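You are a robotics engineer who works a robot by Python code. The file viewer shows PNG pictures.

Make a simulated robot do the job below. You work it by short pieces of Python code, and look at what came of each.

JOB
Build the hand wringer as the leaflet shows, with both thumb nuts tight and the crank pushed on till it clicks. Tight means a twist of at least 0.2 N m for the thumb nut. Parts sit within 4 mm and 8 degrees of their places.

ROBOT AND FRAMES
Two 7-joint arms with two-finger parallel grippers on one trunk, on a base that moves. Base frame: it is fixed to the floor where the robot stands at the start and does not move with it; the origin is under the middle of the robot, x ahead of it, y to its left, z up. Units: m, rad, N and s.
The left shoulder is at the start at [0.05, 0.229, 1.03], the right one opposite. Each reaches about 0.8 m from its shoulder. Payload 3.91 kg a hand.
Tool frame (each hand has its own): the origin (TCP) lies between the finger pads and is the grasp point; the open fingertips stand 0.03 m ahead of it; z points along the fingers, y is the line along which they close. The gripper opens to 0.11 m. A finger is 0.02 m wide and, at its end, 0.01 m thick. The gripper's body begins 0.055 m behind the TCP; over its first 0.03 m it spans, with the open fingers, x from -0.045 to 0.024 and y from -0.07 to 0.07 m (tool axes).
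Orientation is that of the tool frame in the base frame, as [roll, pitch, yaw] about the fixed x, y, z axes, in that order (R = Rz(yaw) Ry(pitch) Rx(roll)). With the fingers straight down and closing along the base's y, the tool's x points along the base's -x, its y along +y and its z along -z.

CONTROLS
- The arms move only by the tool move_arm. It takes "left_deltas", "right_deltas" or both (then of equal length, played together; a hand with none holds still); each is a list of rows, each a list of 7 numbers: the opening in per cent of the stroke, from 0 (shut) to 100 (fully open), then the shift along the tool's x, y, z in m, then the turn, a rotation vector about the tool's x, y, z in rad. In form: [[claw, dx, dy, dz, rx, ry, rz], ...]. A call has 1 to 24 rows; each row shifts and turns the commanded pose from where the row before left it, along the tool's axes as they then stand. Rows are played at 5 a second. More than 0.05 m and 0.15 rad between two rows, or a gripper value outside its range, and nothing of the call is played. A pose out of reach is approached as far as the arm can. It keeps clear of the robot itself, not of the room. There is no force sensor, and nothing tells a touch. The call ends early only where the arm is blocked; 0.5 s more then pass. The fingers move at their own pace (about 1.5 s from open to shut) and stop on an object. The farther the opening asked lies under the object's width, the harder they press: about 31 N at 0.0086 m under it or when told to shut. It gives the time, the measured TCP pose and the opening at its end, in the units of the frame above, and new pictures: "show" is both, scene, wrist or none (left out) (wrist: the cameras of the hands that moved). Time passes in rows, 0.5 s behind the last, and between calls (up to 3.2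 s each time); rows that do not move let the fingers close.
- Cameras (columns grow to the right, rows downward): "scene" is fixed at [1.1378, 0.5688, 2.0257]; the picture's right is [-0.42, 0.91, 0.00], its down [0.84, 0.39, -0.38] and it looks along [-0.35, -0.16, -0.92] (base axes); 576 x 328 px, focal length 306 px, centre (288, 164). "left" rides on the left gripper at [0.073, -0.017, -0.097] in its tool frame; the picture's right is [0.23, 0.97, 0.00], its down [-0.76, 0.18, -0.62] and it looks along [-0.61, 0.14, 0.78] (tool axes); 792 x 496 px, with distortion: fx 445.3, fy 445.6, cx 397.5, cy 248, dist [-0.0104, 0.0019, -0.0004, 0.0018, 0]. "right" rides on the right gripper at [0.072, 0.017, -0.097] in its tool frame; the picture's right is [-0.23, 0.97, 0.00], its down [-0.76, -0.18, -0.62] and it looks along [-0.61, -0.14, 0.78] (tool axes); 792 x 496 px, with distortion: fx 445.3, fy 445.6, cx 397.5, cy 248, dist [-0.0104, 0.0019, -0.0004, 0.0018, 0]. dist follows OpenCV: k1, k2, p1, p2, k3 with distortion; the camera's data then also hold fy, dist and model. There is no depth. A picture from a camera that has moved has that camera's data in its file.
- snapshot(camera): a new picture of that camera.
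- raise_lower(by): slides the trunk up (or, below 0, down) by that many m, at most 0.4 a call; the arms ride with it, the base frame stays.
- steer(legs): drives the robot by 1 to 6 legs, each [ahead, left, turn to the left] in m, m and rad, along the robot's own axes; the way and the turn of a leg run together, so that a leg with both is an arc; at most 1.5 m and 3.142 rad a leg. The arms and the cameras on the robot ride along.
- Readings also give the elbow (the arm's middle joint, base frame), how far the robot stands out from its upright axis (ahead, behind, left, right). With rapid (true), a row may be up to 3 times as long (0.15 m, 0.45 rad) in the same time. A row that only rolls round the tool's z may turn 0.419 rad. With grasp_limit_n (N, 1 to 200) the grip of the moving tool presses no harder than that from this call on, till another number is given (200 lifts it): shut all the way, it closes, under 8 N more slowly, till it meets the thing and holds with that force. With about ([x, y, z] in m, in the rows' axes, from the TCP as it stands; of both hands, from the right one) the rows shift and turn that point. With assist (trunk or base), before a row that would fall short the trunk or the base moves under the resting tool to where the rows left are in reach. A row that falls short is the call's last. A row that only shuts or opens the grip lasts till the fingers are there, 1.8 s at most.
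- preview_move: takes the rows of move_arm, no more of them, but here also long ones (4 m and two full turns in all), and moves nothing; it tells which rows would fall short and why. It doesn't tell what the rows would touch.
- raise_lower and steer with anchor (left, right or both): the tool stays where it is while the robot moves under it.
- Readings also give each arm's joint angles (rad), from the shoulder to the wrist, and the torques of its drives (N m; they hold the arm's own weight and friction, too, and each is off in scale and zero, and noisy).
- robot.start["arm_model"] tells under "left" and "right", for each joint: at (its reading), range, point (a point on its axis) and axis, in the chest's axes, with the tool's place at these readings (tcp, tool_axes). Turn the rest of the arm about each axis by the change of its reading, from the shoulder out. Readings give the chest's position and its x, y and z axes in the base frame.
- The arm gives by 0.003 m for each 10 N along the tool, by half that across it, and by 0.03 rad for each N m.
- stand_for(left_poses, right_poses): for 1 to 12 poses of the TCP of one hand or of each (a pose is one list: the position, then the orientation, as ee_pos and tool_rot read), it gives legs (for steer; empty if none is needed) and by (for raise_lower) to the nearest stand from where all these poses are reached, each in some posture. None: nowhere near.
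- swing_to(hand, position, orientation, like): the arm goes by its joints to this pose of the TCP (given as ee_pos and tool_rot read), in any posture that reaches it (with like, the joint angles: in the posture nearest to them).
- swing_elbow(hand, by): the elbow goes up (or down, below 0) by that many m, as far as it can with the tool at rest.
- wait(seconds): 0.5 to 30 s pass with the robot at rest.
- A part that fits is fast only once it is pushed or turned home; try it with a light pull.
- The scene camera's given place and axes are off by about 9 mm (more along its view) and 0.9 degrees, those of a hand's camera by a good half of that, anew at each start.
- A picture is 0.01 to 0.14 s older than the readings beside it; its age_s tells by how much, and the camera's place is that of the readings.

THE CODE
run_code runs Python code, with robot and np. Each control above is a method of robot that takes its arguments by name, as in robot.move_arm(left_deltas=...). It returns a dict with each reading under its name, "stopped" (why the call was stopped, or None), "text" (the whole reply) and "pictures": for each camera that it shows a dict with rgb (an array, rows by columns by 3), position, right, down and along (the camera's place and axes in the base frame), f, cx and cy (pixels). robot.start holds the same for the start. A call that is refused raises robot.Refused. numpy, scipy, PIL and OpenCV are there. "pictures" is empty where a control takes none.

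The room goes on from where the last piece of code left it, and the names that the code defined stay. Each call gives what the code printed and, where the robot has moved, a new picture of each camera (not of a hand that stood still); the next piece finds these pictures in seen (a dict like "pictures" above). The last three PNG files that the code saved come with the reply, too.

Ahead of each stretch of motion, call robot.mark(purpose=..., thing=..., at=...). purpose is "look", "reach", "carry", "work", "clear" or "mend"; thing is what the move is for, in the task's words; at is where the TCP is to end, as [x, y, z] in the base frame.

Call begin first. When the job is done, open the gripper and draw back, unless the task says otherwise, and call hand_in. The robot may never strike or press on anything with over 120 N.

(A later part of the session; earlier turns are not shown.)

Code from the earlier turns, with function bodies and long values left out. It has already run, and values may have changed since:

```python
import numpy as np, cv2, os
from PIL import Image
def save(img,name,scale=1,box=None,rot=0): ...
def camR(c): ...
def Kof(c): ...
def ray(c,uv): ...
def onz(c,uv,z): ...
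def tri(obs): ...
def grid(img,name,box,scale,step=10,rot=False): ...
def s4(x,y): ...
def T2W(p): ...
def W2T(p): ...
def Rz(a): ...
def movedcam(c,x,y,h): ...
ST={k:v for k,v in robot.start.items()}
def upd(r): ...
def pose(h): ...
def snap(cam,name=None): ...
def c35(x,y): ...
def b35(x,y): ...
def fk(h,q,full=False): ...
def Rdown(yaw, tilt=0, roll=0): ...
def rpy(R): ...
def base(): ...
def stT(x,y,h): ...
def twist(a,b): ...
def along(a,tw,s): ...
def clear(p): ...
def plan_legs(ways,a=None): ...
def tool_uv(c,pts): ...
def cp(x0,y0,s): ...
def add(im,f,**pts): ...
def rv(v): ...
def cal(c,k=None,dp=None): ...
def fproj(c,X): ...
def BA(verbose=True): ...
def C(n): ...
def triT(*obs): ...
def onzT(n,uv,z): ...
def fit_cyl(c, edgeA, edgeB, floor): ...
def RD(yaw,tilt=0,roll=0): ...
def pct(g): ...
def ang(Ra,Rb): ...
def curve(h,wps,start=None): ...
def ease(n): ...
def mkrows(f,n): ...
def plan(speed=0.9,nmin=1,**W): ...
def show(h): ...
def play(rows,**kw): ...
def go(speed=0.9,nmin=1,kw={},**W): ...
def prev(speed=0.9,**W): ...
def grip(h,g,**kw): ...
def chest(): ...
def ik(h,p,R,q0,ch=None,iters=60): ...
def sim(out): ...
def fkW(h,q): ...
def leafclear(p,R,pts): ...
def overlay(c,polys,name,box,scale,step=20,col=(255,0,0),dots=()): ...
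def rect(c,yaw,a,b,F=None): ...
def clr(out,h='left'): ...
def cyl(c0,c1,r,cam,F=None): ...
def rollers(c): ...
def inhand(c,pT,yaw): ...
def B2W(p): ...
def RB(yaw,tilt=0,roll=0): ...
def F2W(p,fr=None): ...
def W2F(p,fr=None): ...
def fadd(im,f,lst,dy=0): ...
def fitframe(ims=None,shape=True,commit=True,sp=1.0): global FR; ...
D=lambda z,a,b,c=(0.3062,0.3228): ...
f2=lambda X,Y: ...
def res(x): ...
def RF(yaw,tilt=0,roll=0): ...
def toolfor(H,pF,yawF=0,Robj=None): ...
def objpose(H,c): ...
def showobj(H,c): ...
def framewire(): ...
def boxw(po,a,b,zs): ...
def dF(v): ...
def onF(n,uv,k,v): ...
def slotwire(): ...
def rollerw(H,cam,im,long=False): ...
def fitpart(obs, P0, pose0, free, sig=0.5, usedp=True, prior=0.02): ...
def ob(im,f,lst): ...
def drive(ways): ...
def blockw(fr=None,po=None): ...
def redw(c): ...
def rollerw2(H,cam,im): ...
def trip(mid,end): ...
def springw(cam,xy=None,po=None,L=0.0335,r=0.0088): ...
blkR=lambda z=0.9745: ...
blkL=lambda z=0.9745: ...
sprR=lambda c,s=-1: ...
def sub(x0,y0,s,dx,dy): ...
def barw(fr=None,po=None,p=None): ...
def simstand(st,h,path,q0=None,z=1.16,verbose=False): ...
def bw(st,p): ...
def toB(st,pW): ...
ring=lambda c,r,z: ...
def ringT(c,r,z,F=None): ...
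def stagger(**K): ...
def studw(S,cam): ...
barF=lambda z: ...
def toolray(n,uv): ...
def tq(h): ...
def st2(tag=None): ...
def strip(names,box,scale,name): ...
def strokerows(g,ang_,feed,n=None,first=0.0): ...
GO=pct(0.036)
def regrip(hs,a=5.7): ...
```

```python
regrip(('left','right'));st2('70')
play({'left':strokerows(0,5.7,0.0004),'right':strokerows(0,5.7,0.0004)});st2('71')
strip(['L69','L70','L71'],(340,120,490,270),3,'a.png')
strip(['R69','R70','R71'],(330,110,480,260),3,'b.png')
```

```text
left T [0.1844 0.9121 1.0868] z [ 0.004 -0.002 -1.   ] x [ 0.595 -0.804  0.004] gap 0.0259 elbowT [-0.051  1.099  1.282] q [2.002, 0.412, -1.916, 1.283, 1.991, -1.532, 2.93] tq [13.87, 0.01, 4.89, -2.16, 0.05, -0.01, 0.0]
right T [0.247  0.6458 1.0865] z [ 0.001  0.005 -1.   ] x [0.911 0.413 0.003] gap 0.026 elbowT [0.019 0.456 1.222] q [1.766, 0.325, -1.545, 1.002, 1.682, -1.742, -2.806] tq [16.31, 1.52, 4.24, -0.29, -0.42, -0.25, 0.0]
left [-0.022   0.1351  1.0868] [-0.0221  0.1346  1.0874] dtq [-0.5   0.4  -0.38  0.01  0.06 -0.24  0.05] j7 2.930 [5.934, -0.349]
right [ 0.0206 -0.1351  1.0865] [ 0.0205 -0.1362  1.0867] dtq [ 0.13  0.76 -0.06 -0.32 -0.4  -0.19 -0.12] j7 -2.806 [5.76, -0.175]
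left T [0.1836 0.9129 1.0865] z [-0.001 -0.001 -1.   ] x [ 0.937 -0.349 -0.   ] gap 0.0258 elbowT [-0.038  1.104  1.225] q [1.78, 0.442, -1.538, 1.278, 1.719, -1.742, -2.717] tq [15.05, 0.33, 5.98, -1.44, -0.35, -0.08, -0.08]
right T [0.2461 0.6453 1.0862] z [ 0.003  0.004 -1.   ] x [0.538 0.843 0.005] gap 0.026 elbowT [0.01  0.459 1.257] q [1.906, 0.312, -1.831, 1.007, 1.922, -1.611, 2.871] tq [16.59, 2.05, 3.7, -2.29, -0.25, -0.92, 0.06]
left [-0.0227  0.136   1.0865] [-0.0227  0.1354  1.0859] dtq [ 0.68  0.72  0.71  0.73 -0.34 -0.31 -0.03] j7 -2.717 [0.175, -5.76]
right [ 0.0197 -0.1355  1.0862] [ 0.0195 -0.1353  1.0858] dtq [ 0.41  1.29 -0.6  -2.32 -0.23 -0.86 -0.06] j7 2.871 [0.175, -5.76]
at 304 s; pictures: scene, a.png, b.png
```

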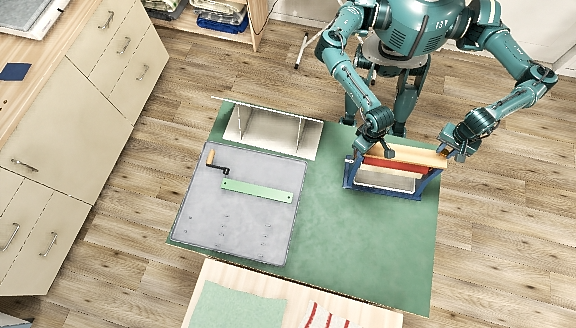

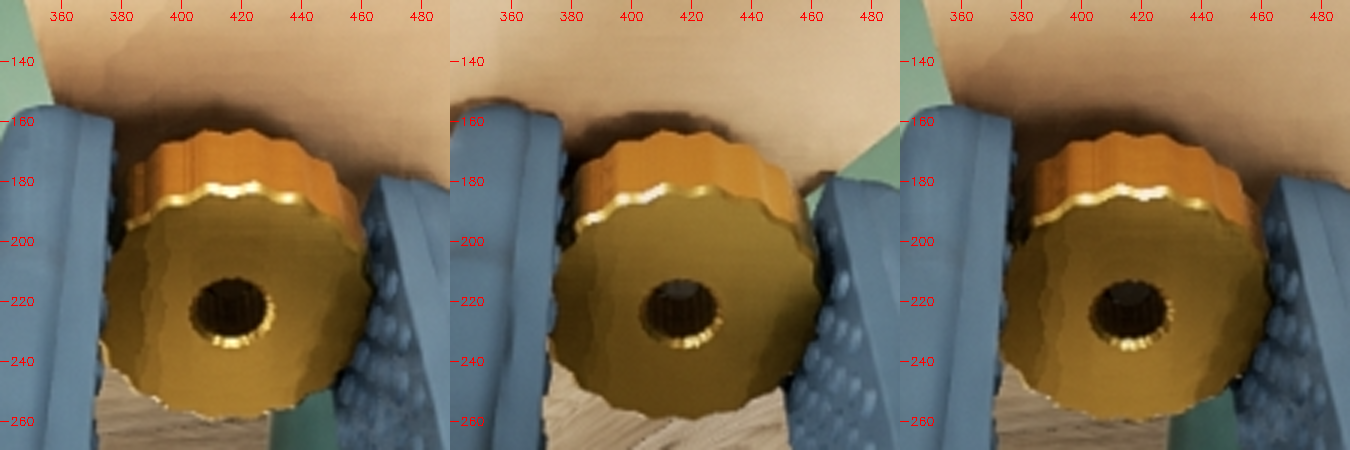

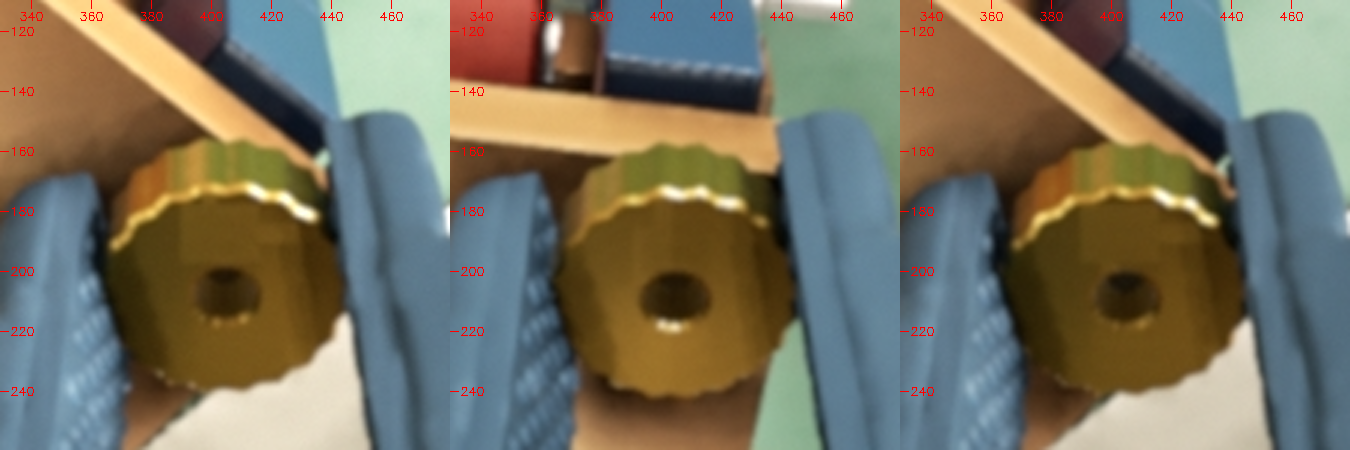

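```python
regrip(('left','right'));st2('72')
play({'left':strokerows(0,5.7,0.0),'right':strokerows(0,5.7,0.0)});st2('73')
strip(['L71','L72','L73'],(340,120,490,270),3,'a.png')
strip(['R71','R72','R73'],(330,110,480,260),3,'b.png')
```

```text
left T [0.184  0.9127 1.0876] z [-0.001  0.    -1.   ] x [ 0.591 -0.807 -0.001] gap 0.0261 elbowT [-0.052  1.097  1.277] q [1.998, 0.412, -1.908, 1.278, 1.99, -1.545, 2.923] tq [14.24, 0.06, 5.27, -2.18, 0.02, 0.03, -0.01]
right T [0.246  0.6454 1.0859] z [ 0.002 -0.001 -1.   ] x [0.912 0.41  0.001] gap 0.0261 elbowT [0.017 0.455 1.222] q [1.773, 0.321, -1.555, 0.998, 1.689, -1.742, -2.803] tq [16.21, 2.41, 4.25, -0.61, -0.39, -0.21, 0.03]
left [-0.0224  0.1357  1.0876] [-0.0235  0.1359  1.0865] dtq [-0.13  0.45  0.   -0.01  0.03 -0.2   0.04] j7 2.923 [5.934, -0.349]
right [ 0.0196 -0.1355  1.0859] [ 0.0198 -0.135   1.0861] dtq [ 0.03  1.65 -0.05 -0.64 -0.37 -0.15 -0.09] j7 -2.803 [5.76, -0.175]
left T [0.1833 0.9119 1.0876] z [-0.003 -0.002 -1.   ] x [ 0.938 -0.347 -0.002] gap 0.0261 elbowT [-0.043  1.108  1.223] q [1.78, 0.443, -1.536, 1.279, 1.721, -1.744, -2.716] tq [13.95, 0.72, 5.57, -1.03, -0.25, -0.02, -0.05]
right T [0.2457 0.6449 1.0864] z [ 0.002  0.001 -1.   ] x [0.533 0.846 0.002] gap 0.0258 elbowT [0.01  0.461 1.261] q [1.918, 0.309, -1.854, 1.005, 1.941, -1.604, 2.862] tq [16.01, -0.13, 4.14, -1.1, 0.23, -0.22, 0.22]
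left [-0.0232  0.135   1.0876] [-0.0236  0.135   1.0863] dtq [-0.42  1.11  0.3   1.14 -0.24 -0.25  0.  ] j7 -2.716 [0.175, -5.76]
right [ 0.0192 -0.1359  1.0864] [ 0.0193 -0.1364  1.0864] dtq [-0.17 -0.89 -0.16 -1.13  0.25 -0.16  0.1 ] j7 2.862 [0.175, -5.76]
at 312 s; pictures: scene, a.png, b.png
```

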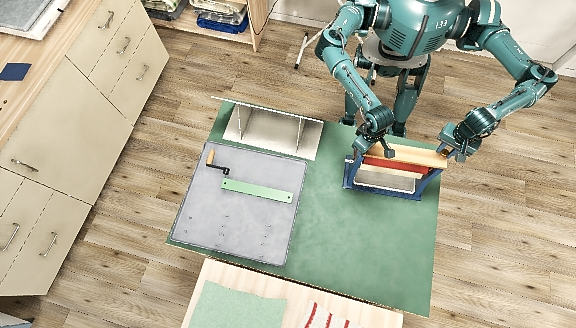

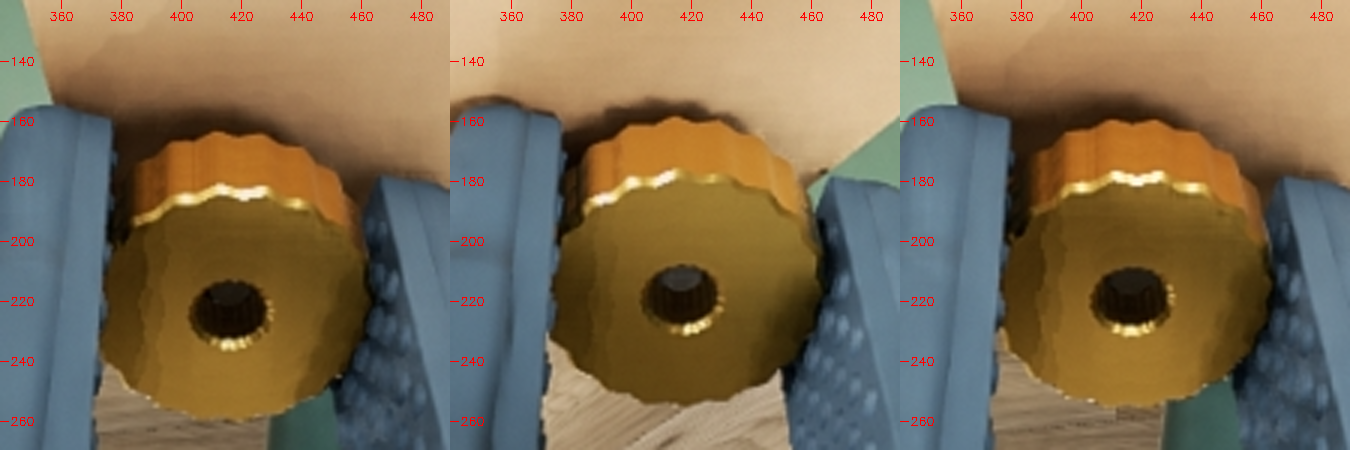

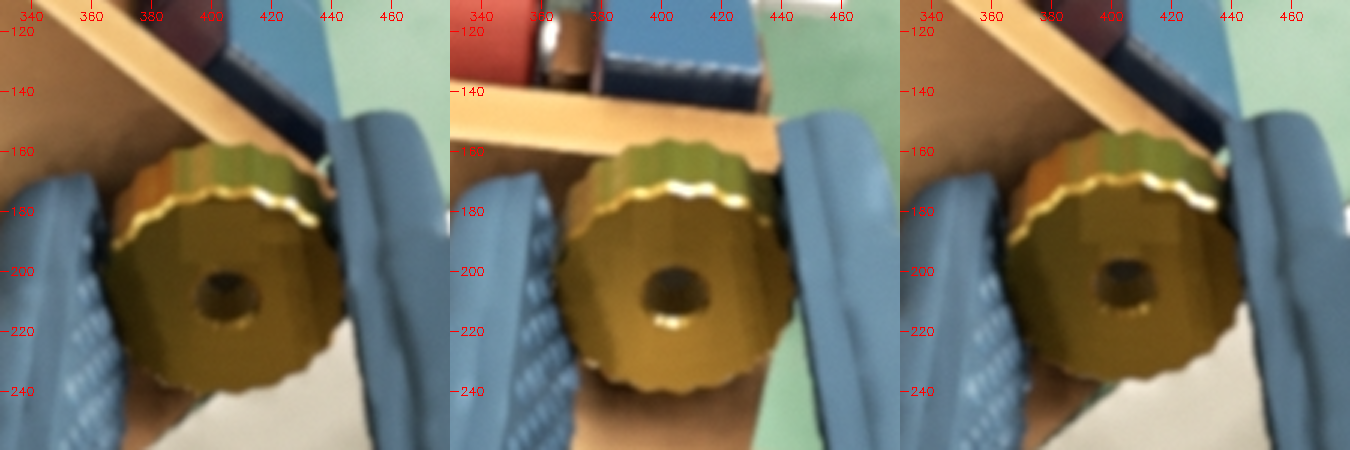

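```python
def tq7(n=6):
    v=[]
    for i in range(n):
        upd(robot.snapshot(camera='scene'));v.append([ST['left_joint torques'][6],ST['right_joint torques'][6],ST['clock']])
    return np.array(v)
print(tq7())
strip(['R72','R73'],(350,140,460,250),6,'b.png')
strip(['L72','L73'],(360,150,470,260),6,'a.png')
```

```text
[[ -0.05   0.22 312.4 ]
 [ -0.05   0.22 312.4 ]
 [ -0.05   0.22 312.4 ]
 [ -0.05   0.22 312.4 ]
 [ -0.05   0.22 312.4 ]
 [ -0.05   0.22 312.4 ]]
at 312 s; pictures: b.png, a.png
```

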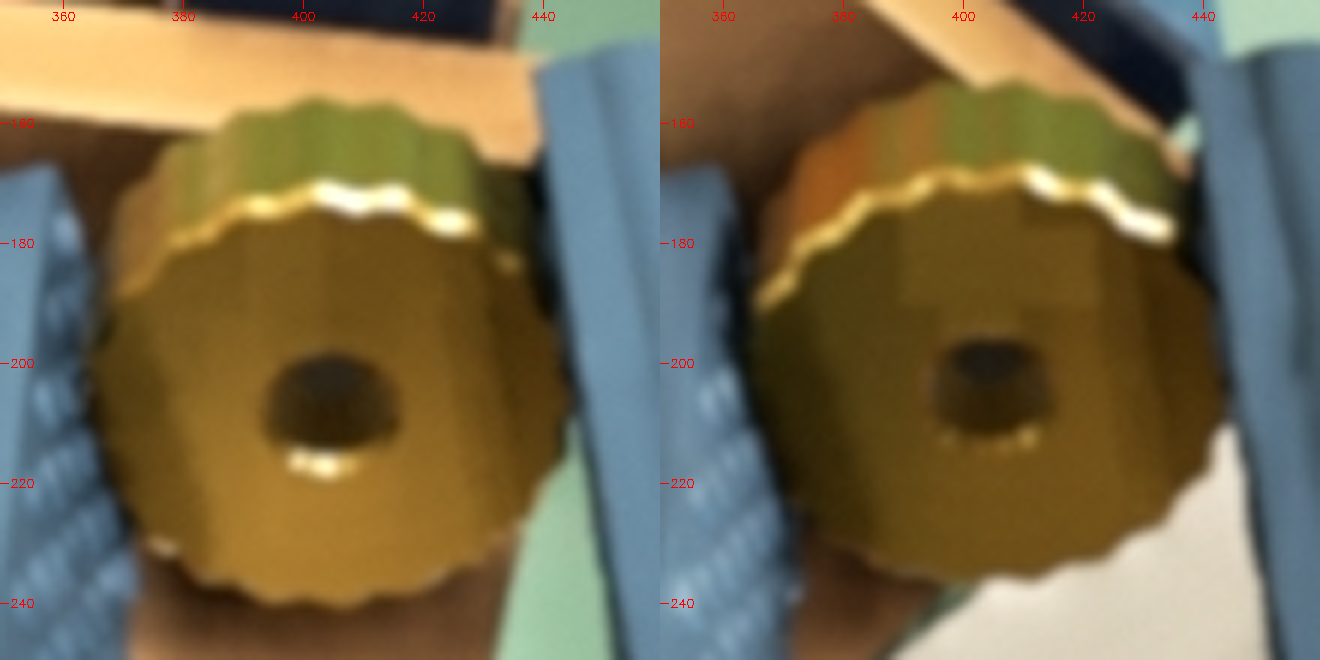

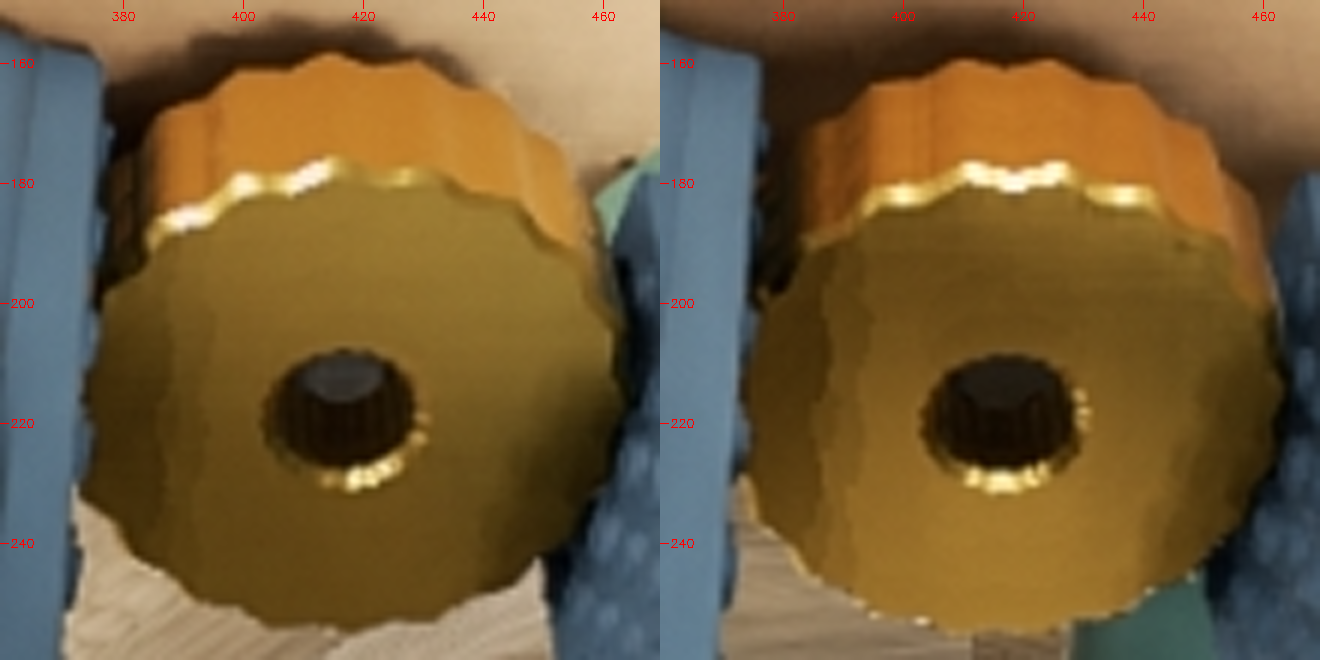

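```python
rows=[[GO,0,0,0,0,0,0]]+strokerows(GO,-5.7,0)+[[0.0,0,0,0,0,0,0]]
play({h:rows for h in('left','right')},grasp_limit_n=26);st2('74')
play({h:strokerows(0,1.5,0.0) for h in('left','right')});st2('75')
strip(['L73','L74','L75'],(355,140,475,265),4,'a.png')
strip(['R73','R74','R75'],(345,130,465,255),4,'b.png')
```

```text
left T [0.1832 0.9133 1.0872] z [-0.002 -0.004 -1.   ] x [ 0.595 -0.803  0.002] gap 0.0254 elbowT [-0.049  1.098  1.274] q [1.983, 0.417, -1.888, 1.279, 1.974, -1.55, 2.934] tq [14.1, -0.19, 5.16, -2.18, 0.04, -0.09, -0.06]
right T [0.2458 0.6452 1.0862] z [-0.002 -0.002 -1.   ] x [ 0.911  0.412 -0.003] gap 0.0258 elbowT [0.02  0.459 1.221] q [1.766, 0.323, -1.545, 1.0, 1.682, -1.745, -2.805] tq [16.4, 2.18, 3.98, -0.94, -0.37, -0.26, -0.03]
left [-0.0231  0.1364  1.0872] [-0.022   0.1365  1.0868] dtq [-0.27  0.2  -0.11 -0.01  0.05 -0.32 -0.01] j7 2.934 [5.934, -0.349]
right [ 0.0194 -0.1356  1.0862] [ 0.0206 -0.1345  1.087 ] dtq [ 0.22  1.42 -0.32 -0.97 -0.35 -0.2  -0.15] j7 -2.805 [5.76, -0.175]
left T [0.1844 0.9114 1.0885] z [ 0.002 -0.002 -1.   ] x [-0.759 -0.652  0.   ] gap 0.0259 elbowT [-0.048  1.103  1.255] q [1.911, 0.435, -1.756, 1.279, 1.876, -1.62, 1.461] tq [13.47, -0.13, 5.55, -0.56, 0.43, -0.51, -0.2]
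right T [0.2461 0.6451 1.0859] z [ 0.004  0.003 -1.   ] x [ 0.476 -0.88  -0.001] gap 0.0259 elbowT [0.018 0.453 1.228] q [1.787, 0.328, -1.581, 1.009, 1.716, -1.724, -1.306] tq [15.35, 1.82, 4.58, -0.48, -0.03, -0.65, 0.11]
left [-0.0221  0.1344  1.0885] [-0.0216  0.1348  1.0879] dtq [-0.9   0.26  0.28  1.61  0.44 -0.74 -0.15] j7 1.461 [4.363, -1.571]
right [ 0.0197 -0.1357  1.0859] [ 0.0198 -0.1357  1.0872] dtq [-0.83  1.06  0.28 -0.51 -0.01 -0.59 -0.01] j7 -1.306 [4.363, -1.571]
at 318 s; pictures: scene, right, left, a.png, b.png
```

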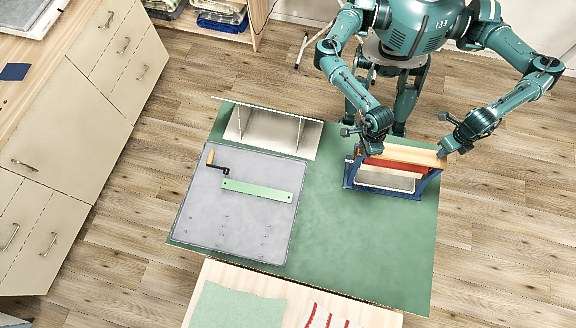

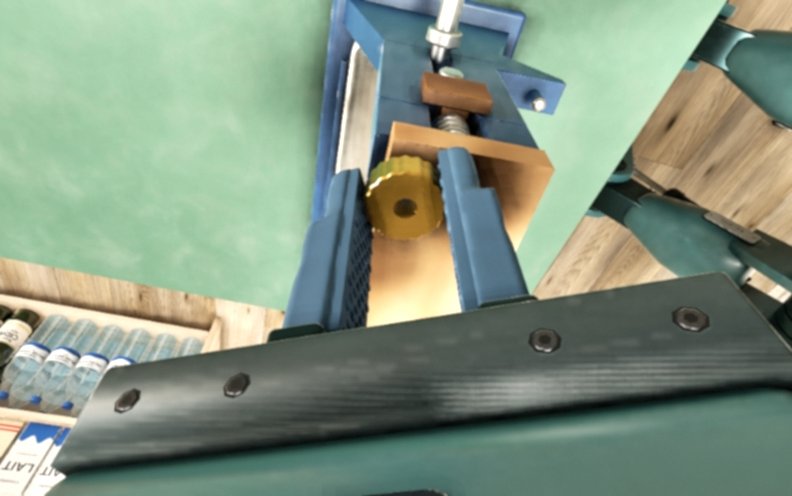

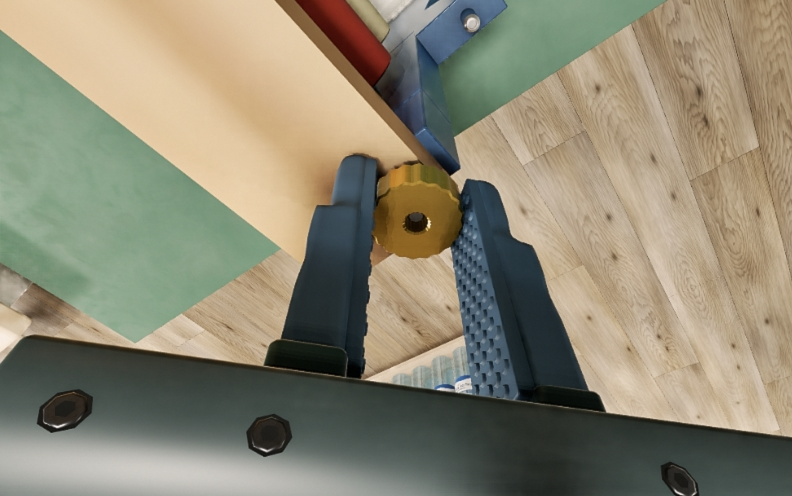

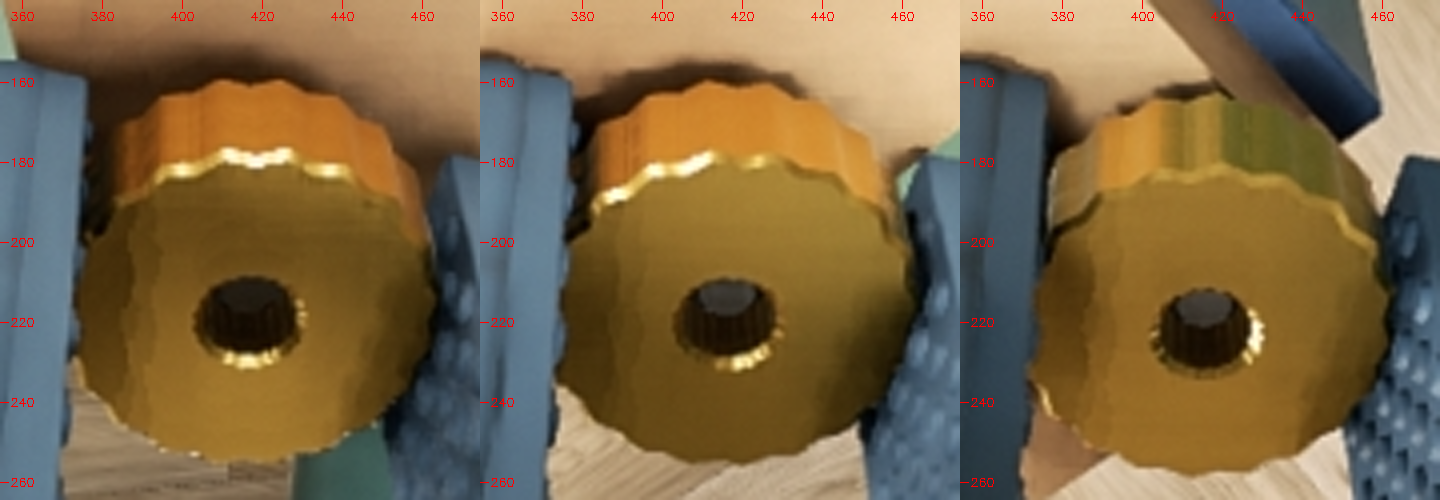

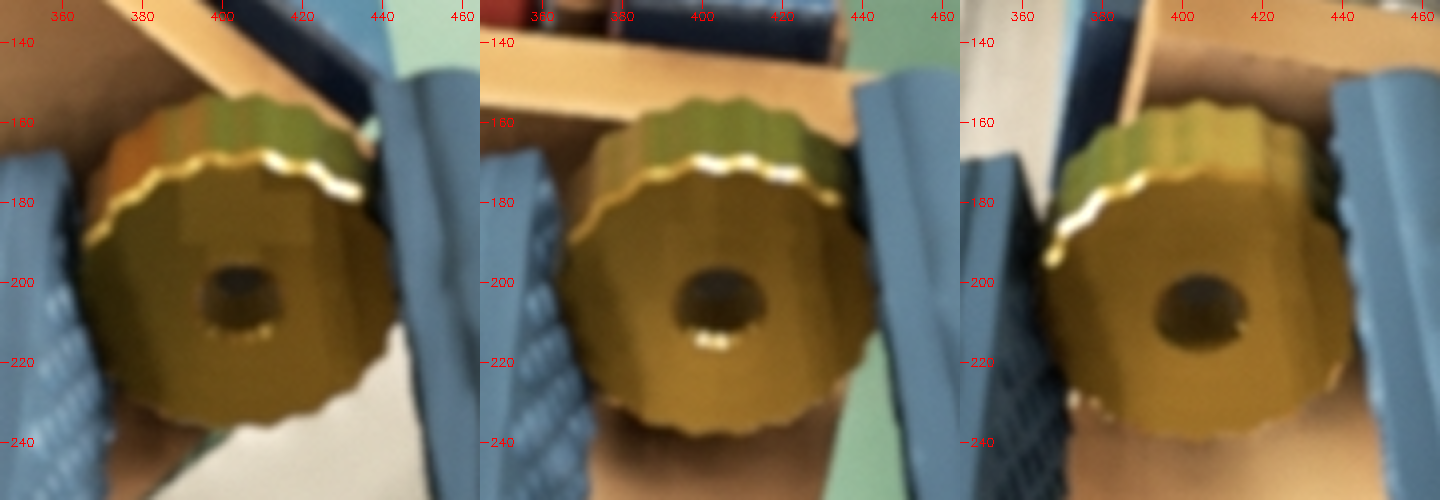

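```python
rows=[[0.0,0,0,0,0,0,0]]+[[0.0,0,0,0,0,0,0.2]]+[[0.0,0,0,0,0,0,0.3]]*3
play({h:rows for h in('left','right')},grasp_limit_n=200);st2('76')
strip(['L75','L76'],(355,140,475,265),5,'a.png')
strip(['R75','R76'],(345,130,465,255),5,'b.png')
```

```text
left T [0.1823 0.9128 1.0877] z [-0.006  0.002 -1.   ] x [-0.925  0.381  0.006] gap 0.0259 elbowT [-0.046  1.104  1.243] q [1.873, 0.436, -1.686, 1.274, 1.831, -1.669, 0.37] tq [14.41, 1.04, 6.02, -1.57, -0.43, 0.36, -0.21]
right T [0.2444 0.6449 1.0859] z [-0.001  0.001 -1.   ] x [-0.568 -0.823  0.   ] gap 0.0255 elbowT [0.017 0.458 1.234] q [1.826, 0.321, -1.66, 0.997, 1.782, -1.696, -0.216] tq [16.28, 0.7, 4.61, -1.14, -0.53, 0.21, 0.12]
left [-0.0241  0.1359  1.0877] [-0.0248  0.1362  1.0881] dtq [ 0.04  1.43  0.75  0.6  -0.42  0.13 -0.16] j7 0.370 [3.316, -2.618]
right [ 0.018  -0.1358  1.0859] [ 0.0183 -0.1347  1.0866] dtq [ 0.1  -0.06  0.31 -1.17 -0.51  0.27  0.  ] j7 -0.216 [3.316, -2.793]
at 320 s; pictures: scene, right, left, a.png, b.png
```

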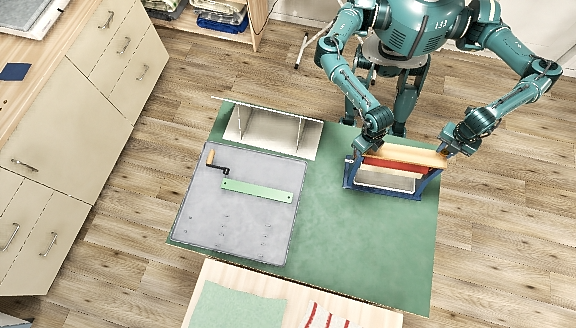

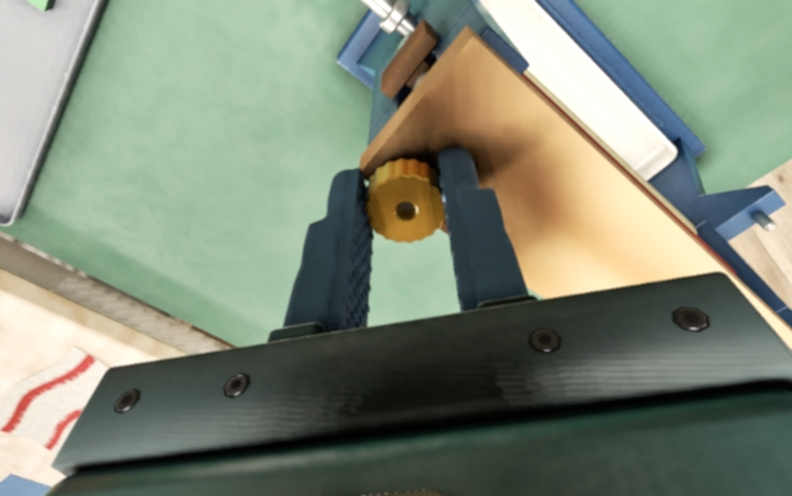

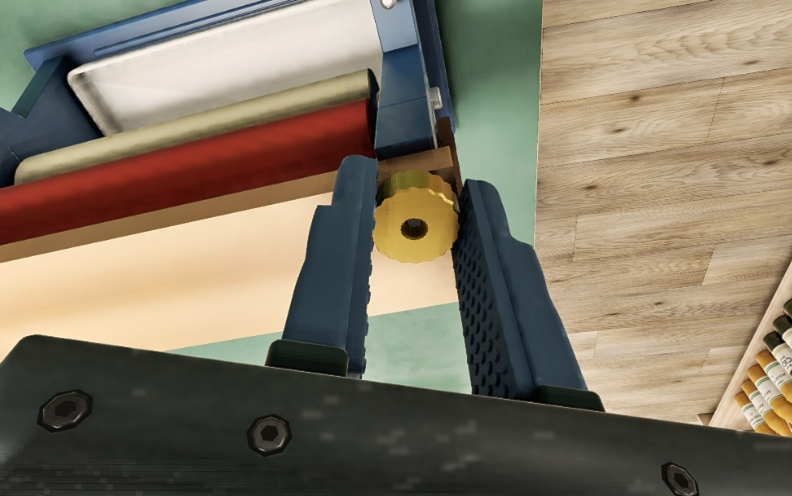

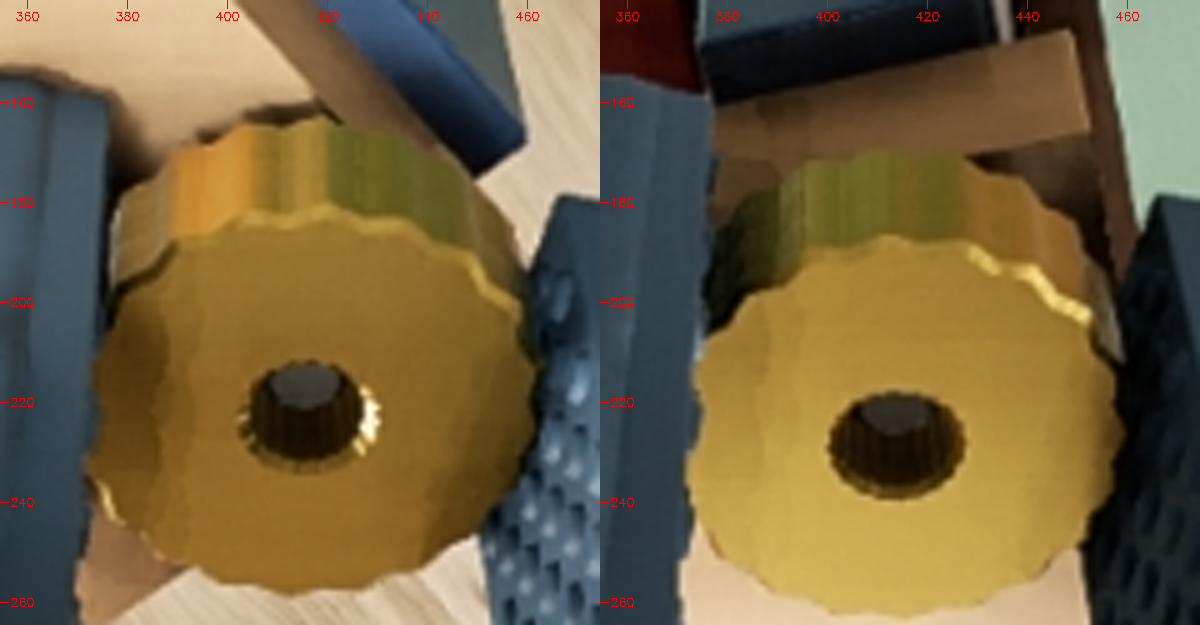

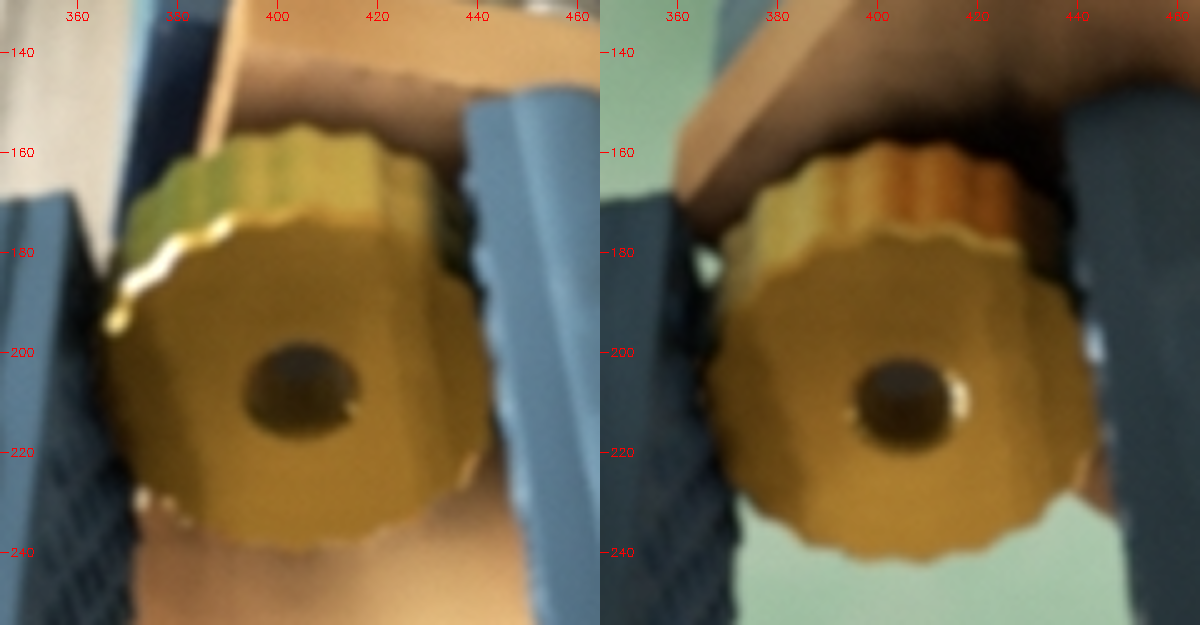

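```python
def nutview(n,uv,zt,half=0.018,px=360):
    c=C(n);o,d=ray(c,uv);ot=(o-c['tp'])@c['tR'];dt=d@c['tR'];X=o+d*(zt-ot[2])/dt[2]
    g=np.linspace(-half,half,px);A,B=np.meshgrid(g,g)
    ex=dF([1,0,0]);ey=dF([0,1,0])
    P=X+(-B.reshape(-1,1))*ex+(-A.reshape(-1,1))*ey
    U=fproj(c,P).astype(np.float32).reshape(px,px,2)
    return cv2.remap(np.ascontiguousarray(c['rgb']),U[...,0],U[...,1],cv2.INTER_CUBIC)
HL={'L70':(416.5,224),'L71':(416.5,224.5),'L72':(416.5,219.2),'L73':(416.5,220),'L74':(416.3,220.5),'L75':(415.8,222.8),'L76':(413.6,228.2)}
HR={'R70':(404.5,208.5),'R71':(405.7,208.7),'R72':(404.5,208),'R73':(404.3,204.7),'R74':(404,205.6),'R75':(404.3,207.2),'R76':(405.3,210)}
def sheet(H,zt,name):
    ims=[]
    for n,uv in H.items():
        im=nutview(n,uv,zt);cv2.putText(im,n,(5,15),0,0.5,(255,0,0),1)
        for a in np.arange(0,360,18):
            u=np.array([np.cos(np.radians(a)),np.sin(np.radians(a))]);cv2.line(im,tuple((179.5+u*140).astype(int).tolist()),tuple((179.5+u*160).astype(int).tolist()),(255,0,0),1)
        ims.append(im)
    while len(ims)%4: ims.append(ims[0]*0)
    Image.fromarray(np.vstack([np.hstack(ims[i:i+4]) for i in range(0,len(ims),4)])).save(name)
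sheet(HL,0.0165,'a.png');sheet(HR,0.016,'b.png')
```

```text
at 320 s; pictures: a.png, b.png
```

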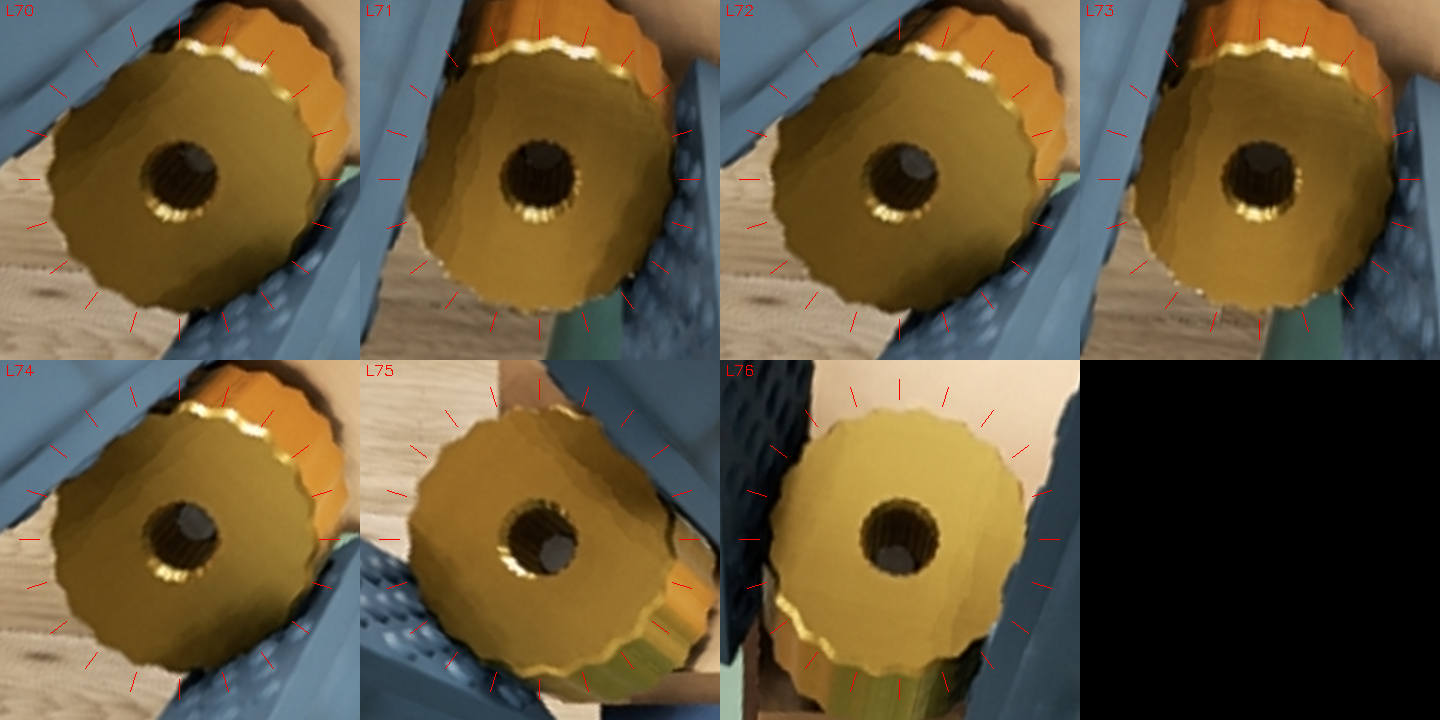

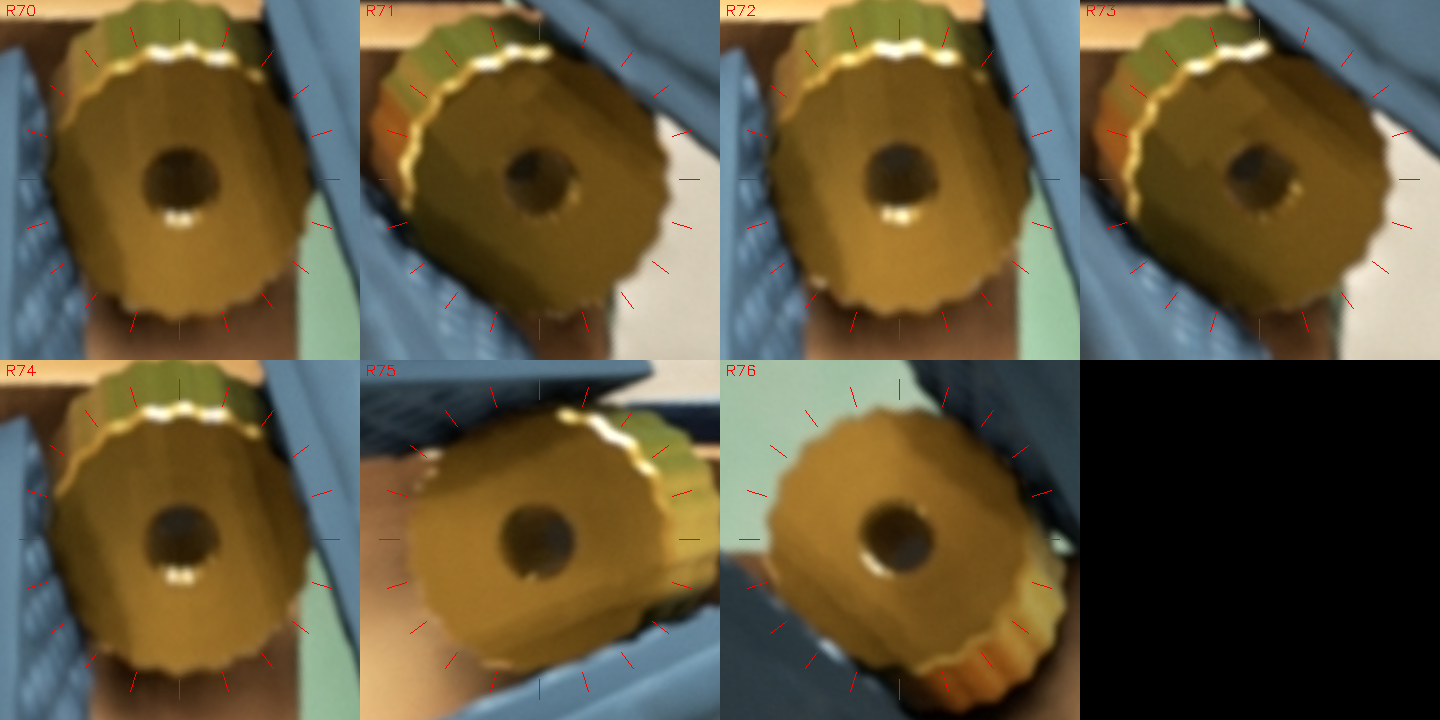

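```python
from scipy.ndimage import gaussian_filter1d, median_filter
def polar(n,uv,zt):
    c=C(n);o,d=ray(c,uv);ot=(o-c['tp'])@c['tR'];dt=d@c['tR'];X=o+d*(zt-ot[2])/dt[2]
    ex=dF([1,0,0]);ey=dF([0,1,0]);th=np.radians(np.arange(0,360,0.5));r=np.linspace(0.0105,0.0155,101)
    T_,R_=np.meshgrid(th,r);P=X+(R_*np.cos(T_)).reshape(-1,1)*ex+(R_*np.sin(T_)).reshape(-1,1)*ey
    U=fproj(c,P).astype(np.float32).reshape(len(r),len(th),2)
    im=cv2.remap(np.ascontiguousarray(c['rgb']),U[...,0],U[...,1],cv2.INTER_CUBIC)
    xa=np.arctan2(c['tR'][:,0]@ey,c['tR'][:,0]@ex)
    return im,th,r,xa
def phase(n,uv,zt,ks=range(15,26)):
    im,th,r,xa=polar(n,uv,zt);f_=im.astype(float)
    g=np.linalg.norm(gaussian_filter1d(gaussian_filter1d(f_,2,axis=1,mode='wrap'),3,axis=0,order=1),axis=2)[25:85]
    w=g**4;e=(w*r[25:85,None]).sum(0)/w.sum(0);e-=gaussian_filter1d(e,18,mode='wrap');e=np.clip(e,-3e-4,3e-4)
    rel=(th-xa+np.pi)%(2*np.pi)-np.pi;m=np.abs(rel)>np.radians(122)
    Z={k:(e[m]*np.exp(1j*k*th[m])).mean() for k in ks}
    return Z,np.degrees(xa),im
for H,zt,nm in((HL,.0165,'a.png'),(HR,.016,'b.png')):
    ims=[]
    for n,uv in H.items():
        Z,xa,im=phase(n,uv,zt);kb=max(Z,key=lambda k:abs(Z[k]))
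        print(n,'best k',kb,'amp %.0f um'%(abs(Z[20])*2e6),'phase20 %.1f'%((np.degrees(np.angle(Z[20]))/20)%18),'tool yaw %.1f'%xa,'rel %.1f'%((np.degrees(np.angle(Z[20]))/20-xa)%18))
        im=cv2.resize(im,(1440,110))
        for a in range(0,360,18): cv2.line(im,(a*4,0),(a*4,14),(255,0,0),1)
        ims.append(im)
    Image.fromarray(np.vstack(ims)).save(nm)
```

```text
L70 best k 20 amp 230 um phase20 17.1 tool yaw -57.8 rel 2.9
L71 best k 20 amp 203 um phase20 12.9 tool yaw -24.7 rel 1.7
L72 best k 20 amp 217 um phase20 13.1 tool yaw -58.1 rel 17.1
L73 best k 20 amp 180 um phase20 16.3 tool yaw -24.5 rel 4.9
L74 best k 20 amp 164 um phase20 16.6 tool yaw -57.7 rel 2.3
L75 best k 21 amp 183 um phase20 11.4 tool yaw -143.6 rel 11.0
L76 best k 18 amp 138 um phase20 8.7 tool yaw 153.4 rel 17.3
R70 best k 20 amp 190 um phase20 15.1 tool yaw 20.1 rel 13.0
R71 best k 20 amp 235 um phase20 9.8 tool yaw 53.2 rel 10.6
R72 best k 18 amp 145 um phase20 11.9 tool yaw 20.0 rel 9.9
R73 best k 19 amp 193 um phase20 16.7 tool yaw 53.5 rel 17.1
R74 best k 20 amp 214 um phase20 17.2 tool yaw 20.1 rel 15.2
R75 best k 20 amp 200 um phase20 12.0 tool yaw -65.9 rel 5.8
R76 best k 20 amp 202 um phase20 8.8 tool yaw -128.9 rel 11.7
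at 320 s; pictures: a.png, b.png
```

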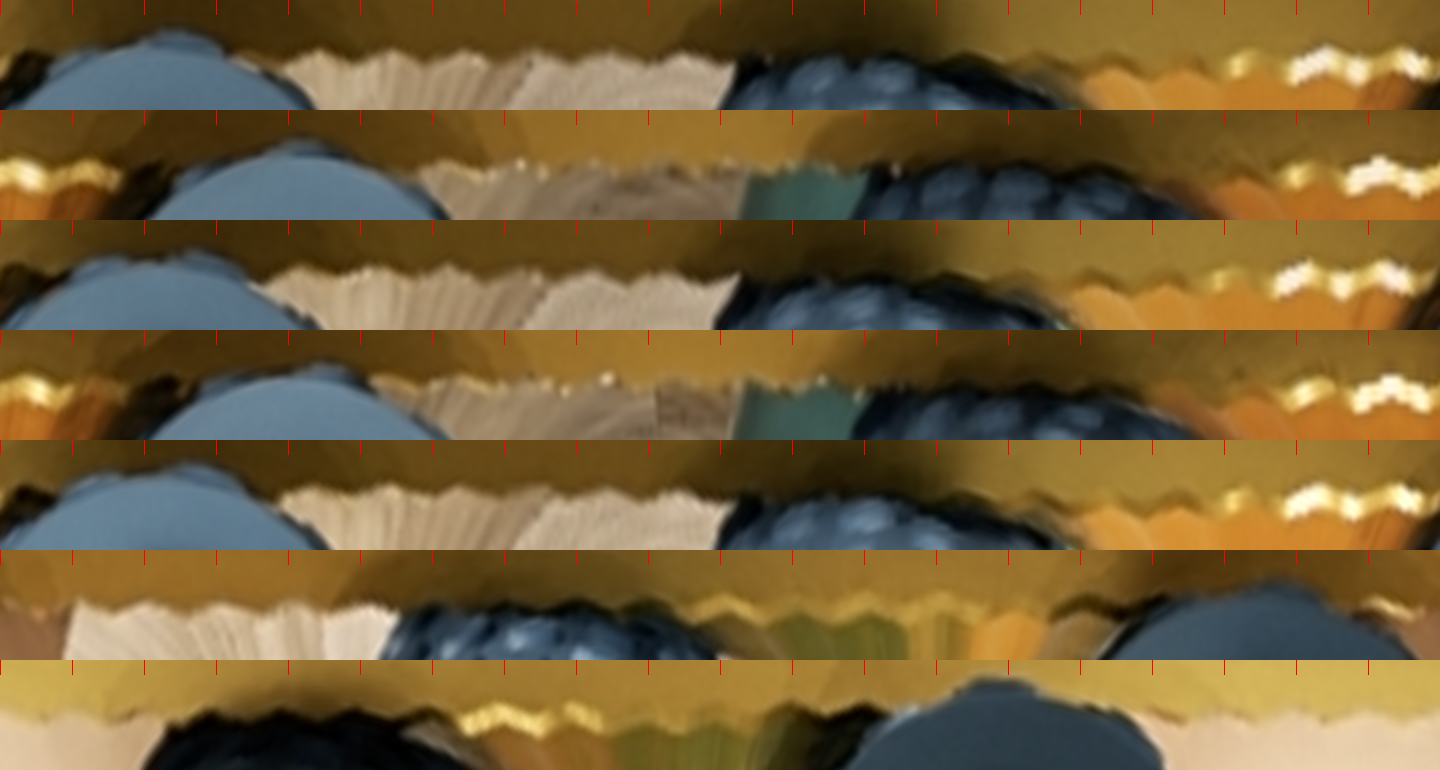

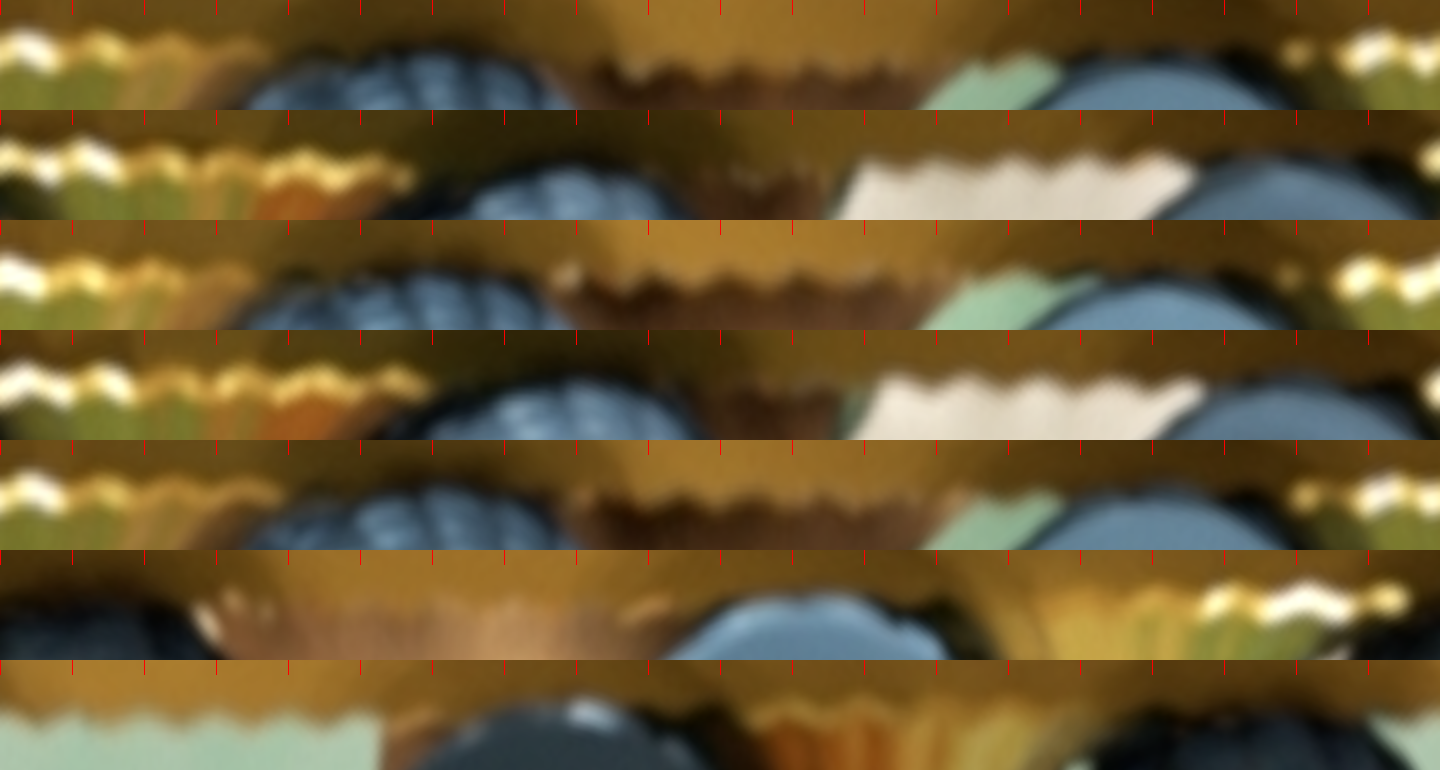

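```python
t0={h:tq(h) for h in('left','right')}
d=[[0.0,0,0,0.004,0,0,0]]*2
play({'left':d,'right':d});st2('77')
strip(['L76','L77'],(355,140,475,275),5,'a.png')
strip(['R76','R77'],(345,130,465,265),5,'b.png')
def force(h,dt):
    q=np.array(ST[h+'_joint angles']);p0=fkW(h,q)[0];J=np.array([(fkW(h,q+1e-5*np.eye(7)[i])[0]-p0)/1e-5 for i in range(7)])
    F=np.linalg.lstsq(J[:6],dt[:6],rcond=None)[0];return np.array([F@dF([1,0,0]),F@dF([0,1,0]),F[2]])
for h in('left','right'): print(h,'force of the arm on the part (F axes)',force(h,tq(h)-t0[h]).round(1))
```

```text
left T [0.1821 0.9129 1.0876] z [ 0.004 -0.002 -1.   ] x [-0.924  0.384 -0.005] gap 0.0258 elbowT [-0.046  1.105  1.242] q [1.869, 0.442, -1.682, 1.279, 1.824, -1.66, 0.368] tq [7.43, -0.04, 1.8, -0.46, -0.19, 0.37, -0.05]
right T [0.2443 0.6448 1.0859] z [ 0.003  0.003 -1.   ] x [-0.572 -0.82  -0.004] gap 0.0254 elbowT [0.018 0.456 1.235] q [1.822, 0.326, -1.656, 1.002, 1.777, -1.689, -0.211] tq [9.56, 0.18, 2.05, 1.07, 0.27, -0.41, -0.01]
left [-0.0242  0.136   1.0876] [-0.0228  0.1355  1.0896] dtq [-6.98 -1.08 -4.22  1.11  0.24  0.01  0.16] j7 0.368 [3.316, -2.618]
right [ 0.0179 -0.1359  1.0859] [ 0.0199 -0.1367  1.0878] dtq [-6.72 -0.52 -2.56  2.21  0.8  -0.62 -0.13] j7 -0.211 [3.316, -2.793]
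left force of the arm on the part (F axes) [ -0.1  -1.1 -14.4]
right force of the arm on the part (F axes) [ -6.4   0.1 -11.4]
at 320 s; pictures: scene, a.png, b.png
```

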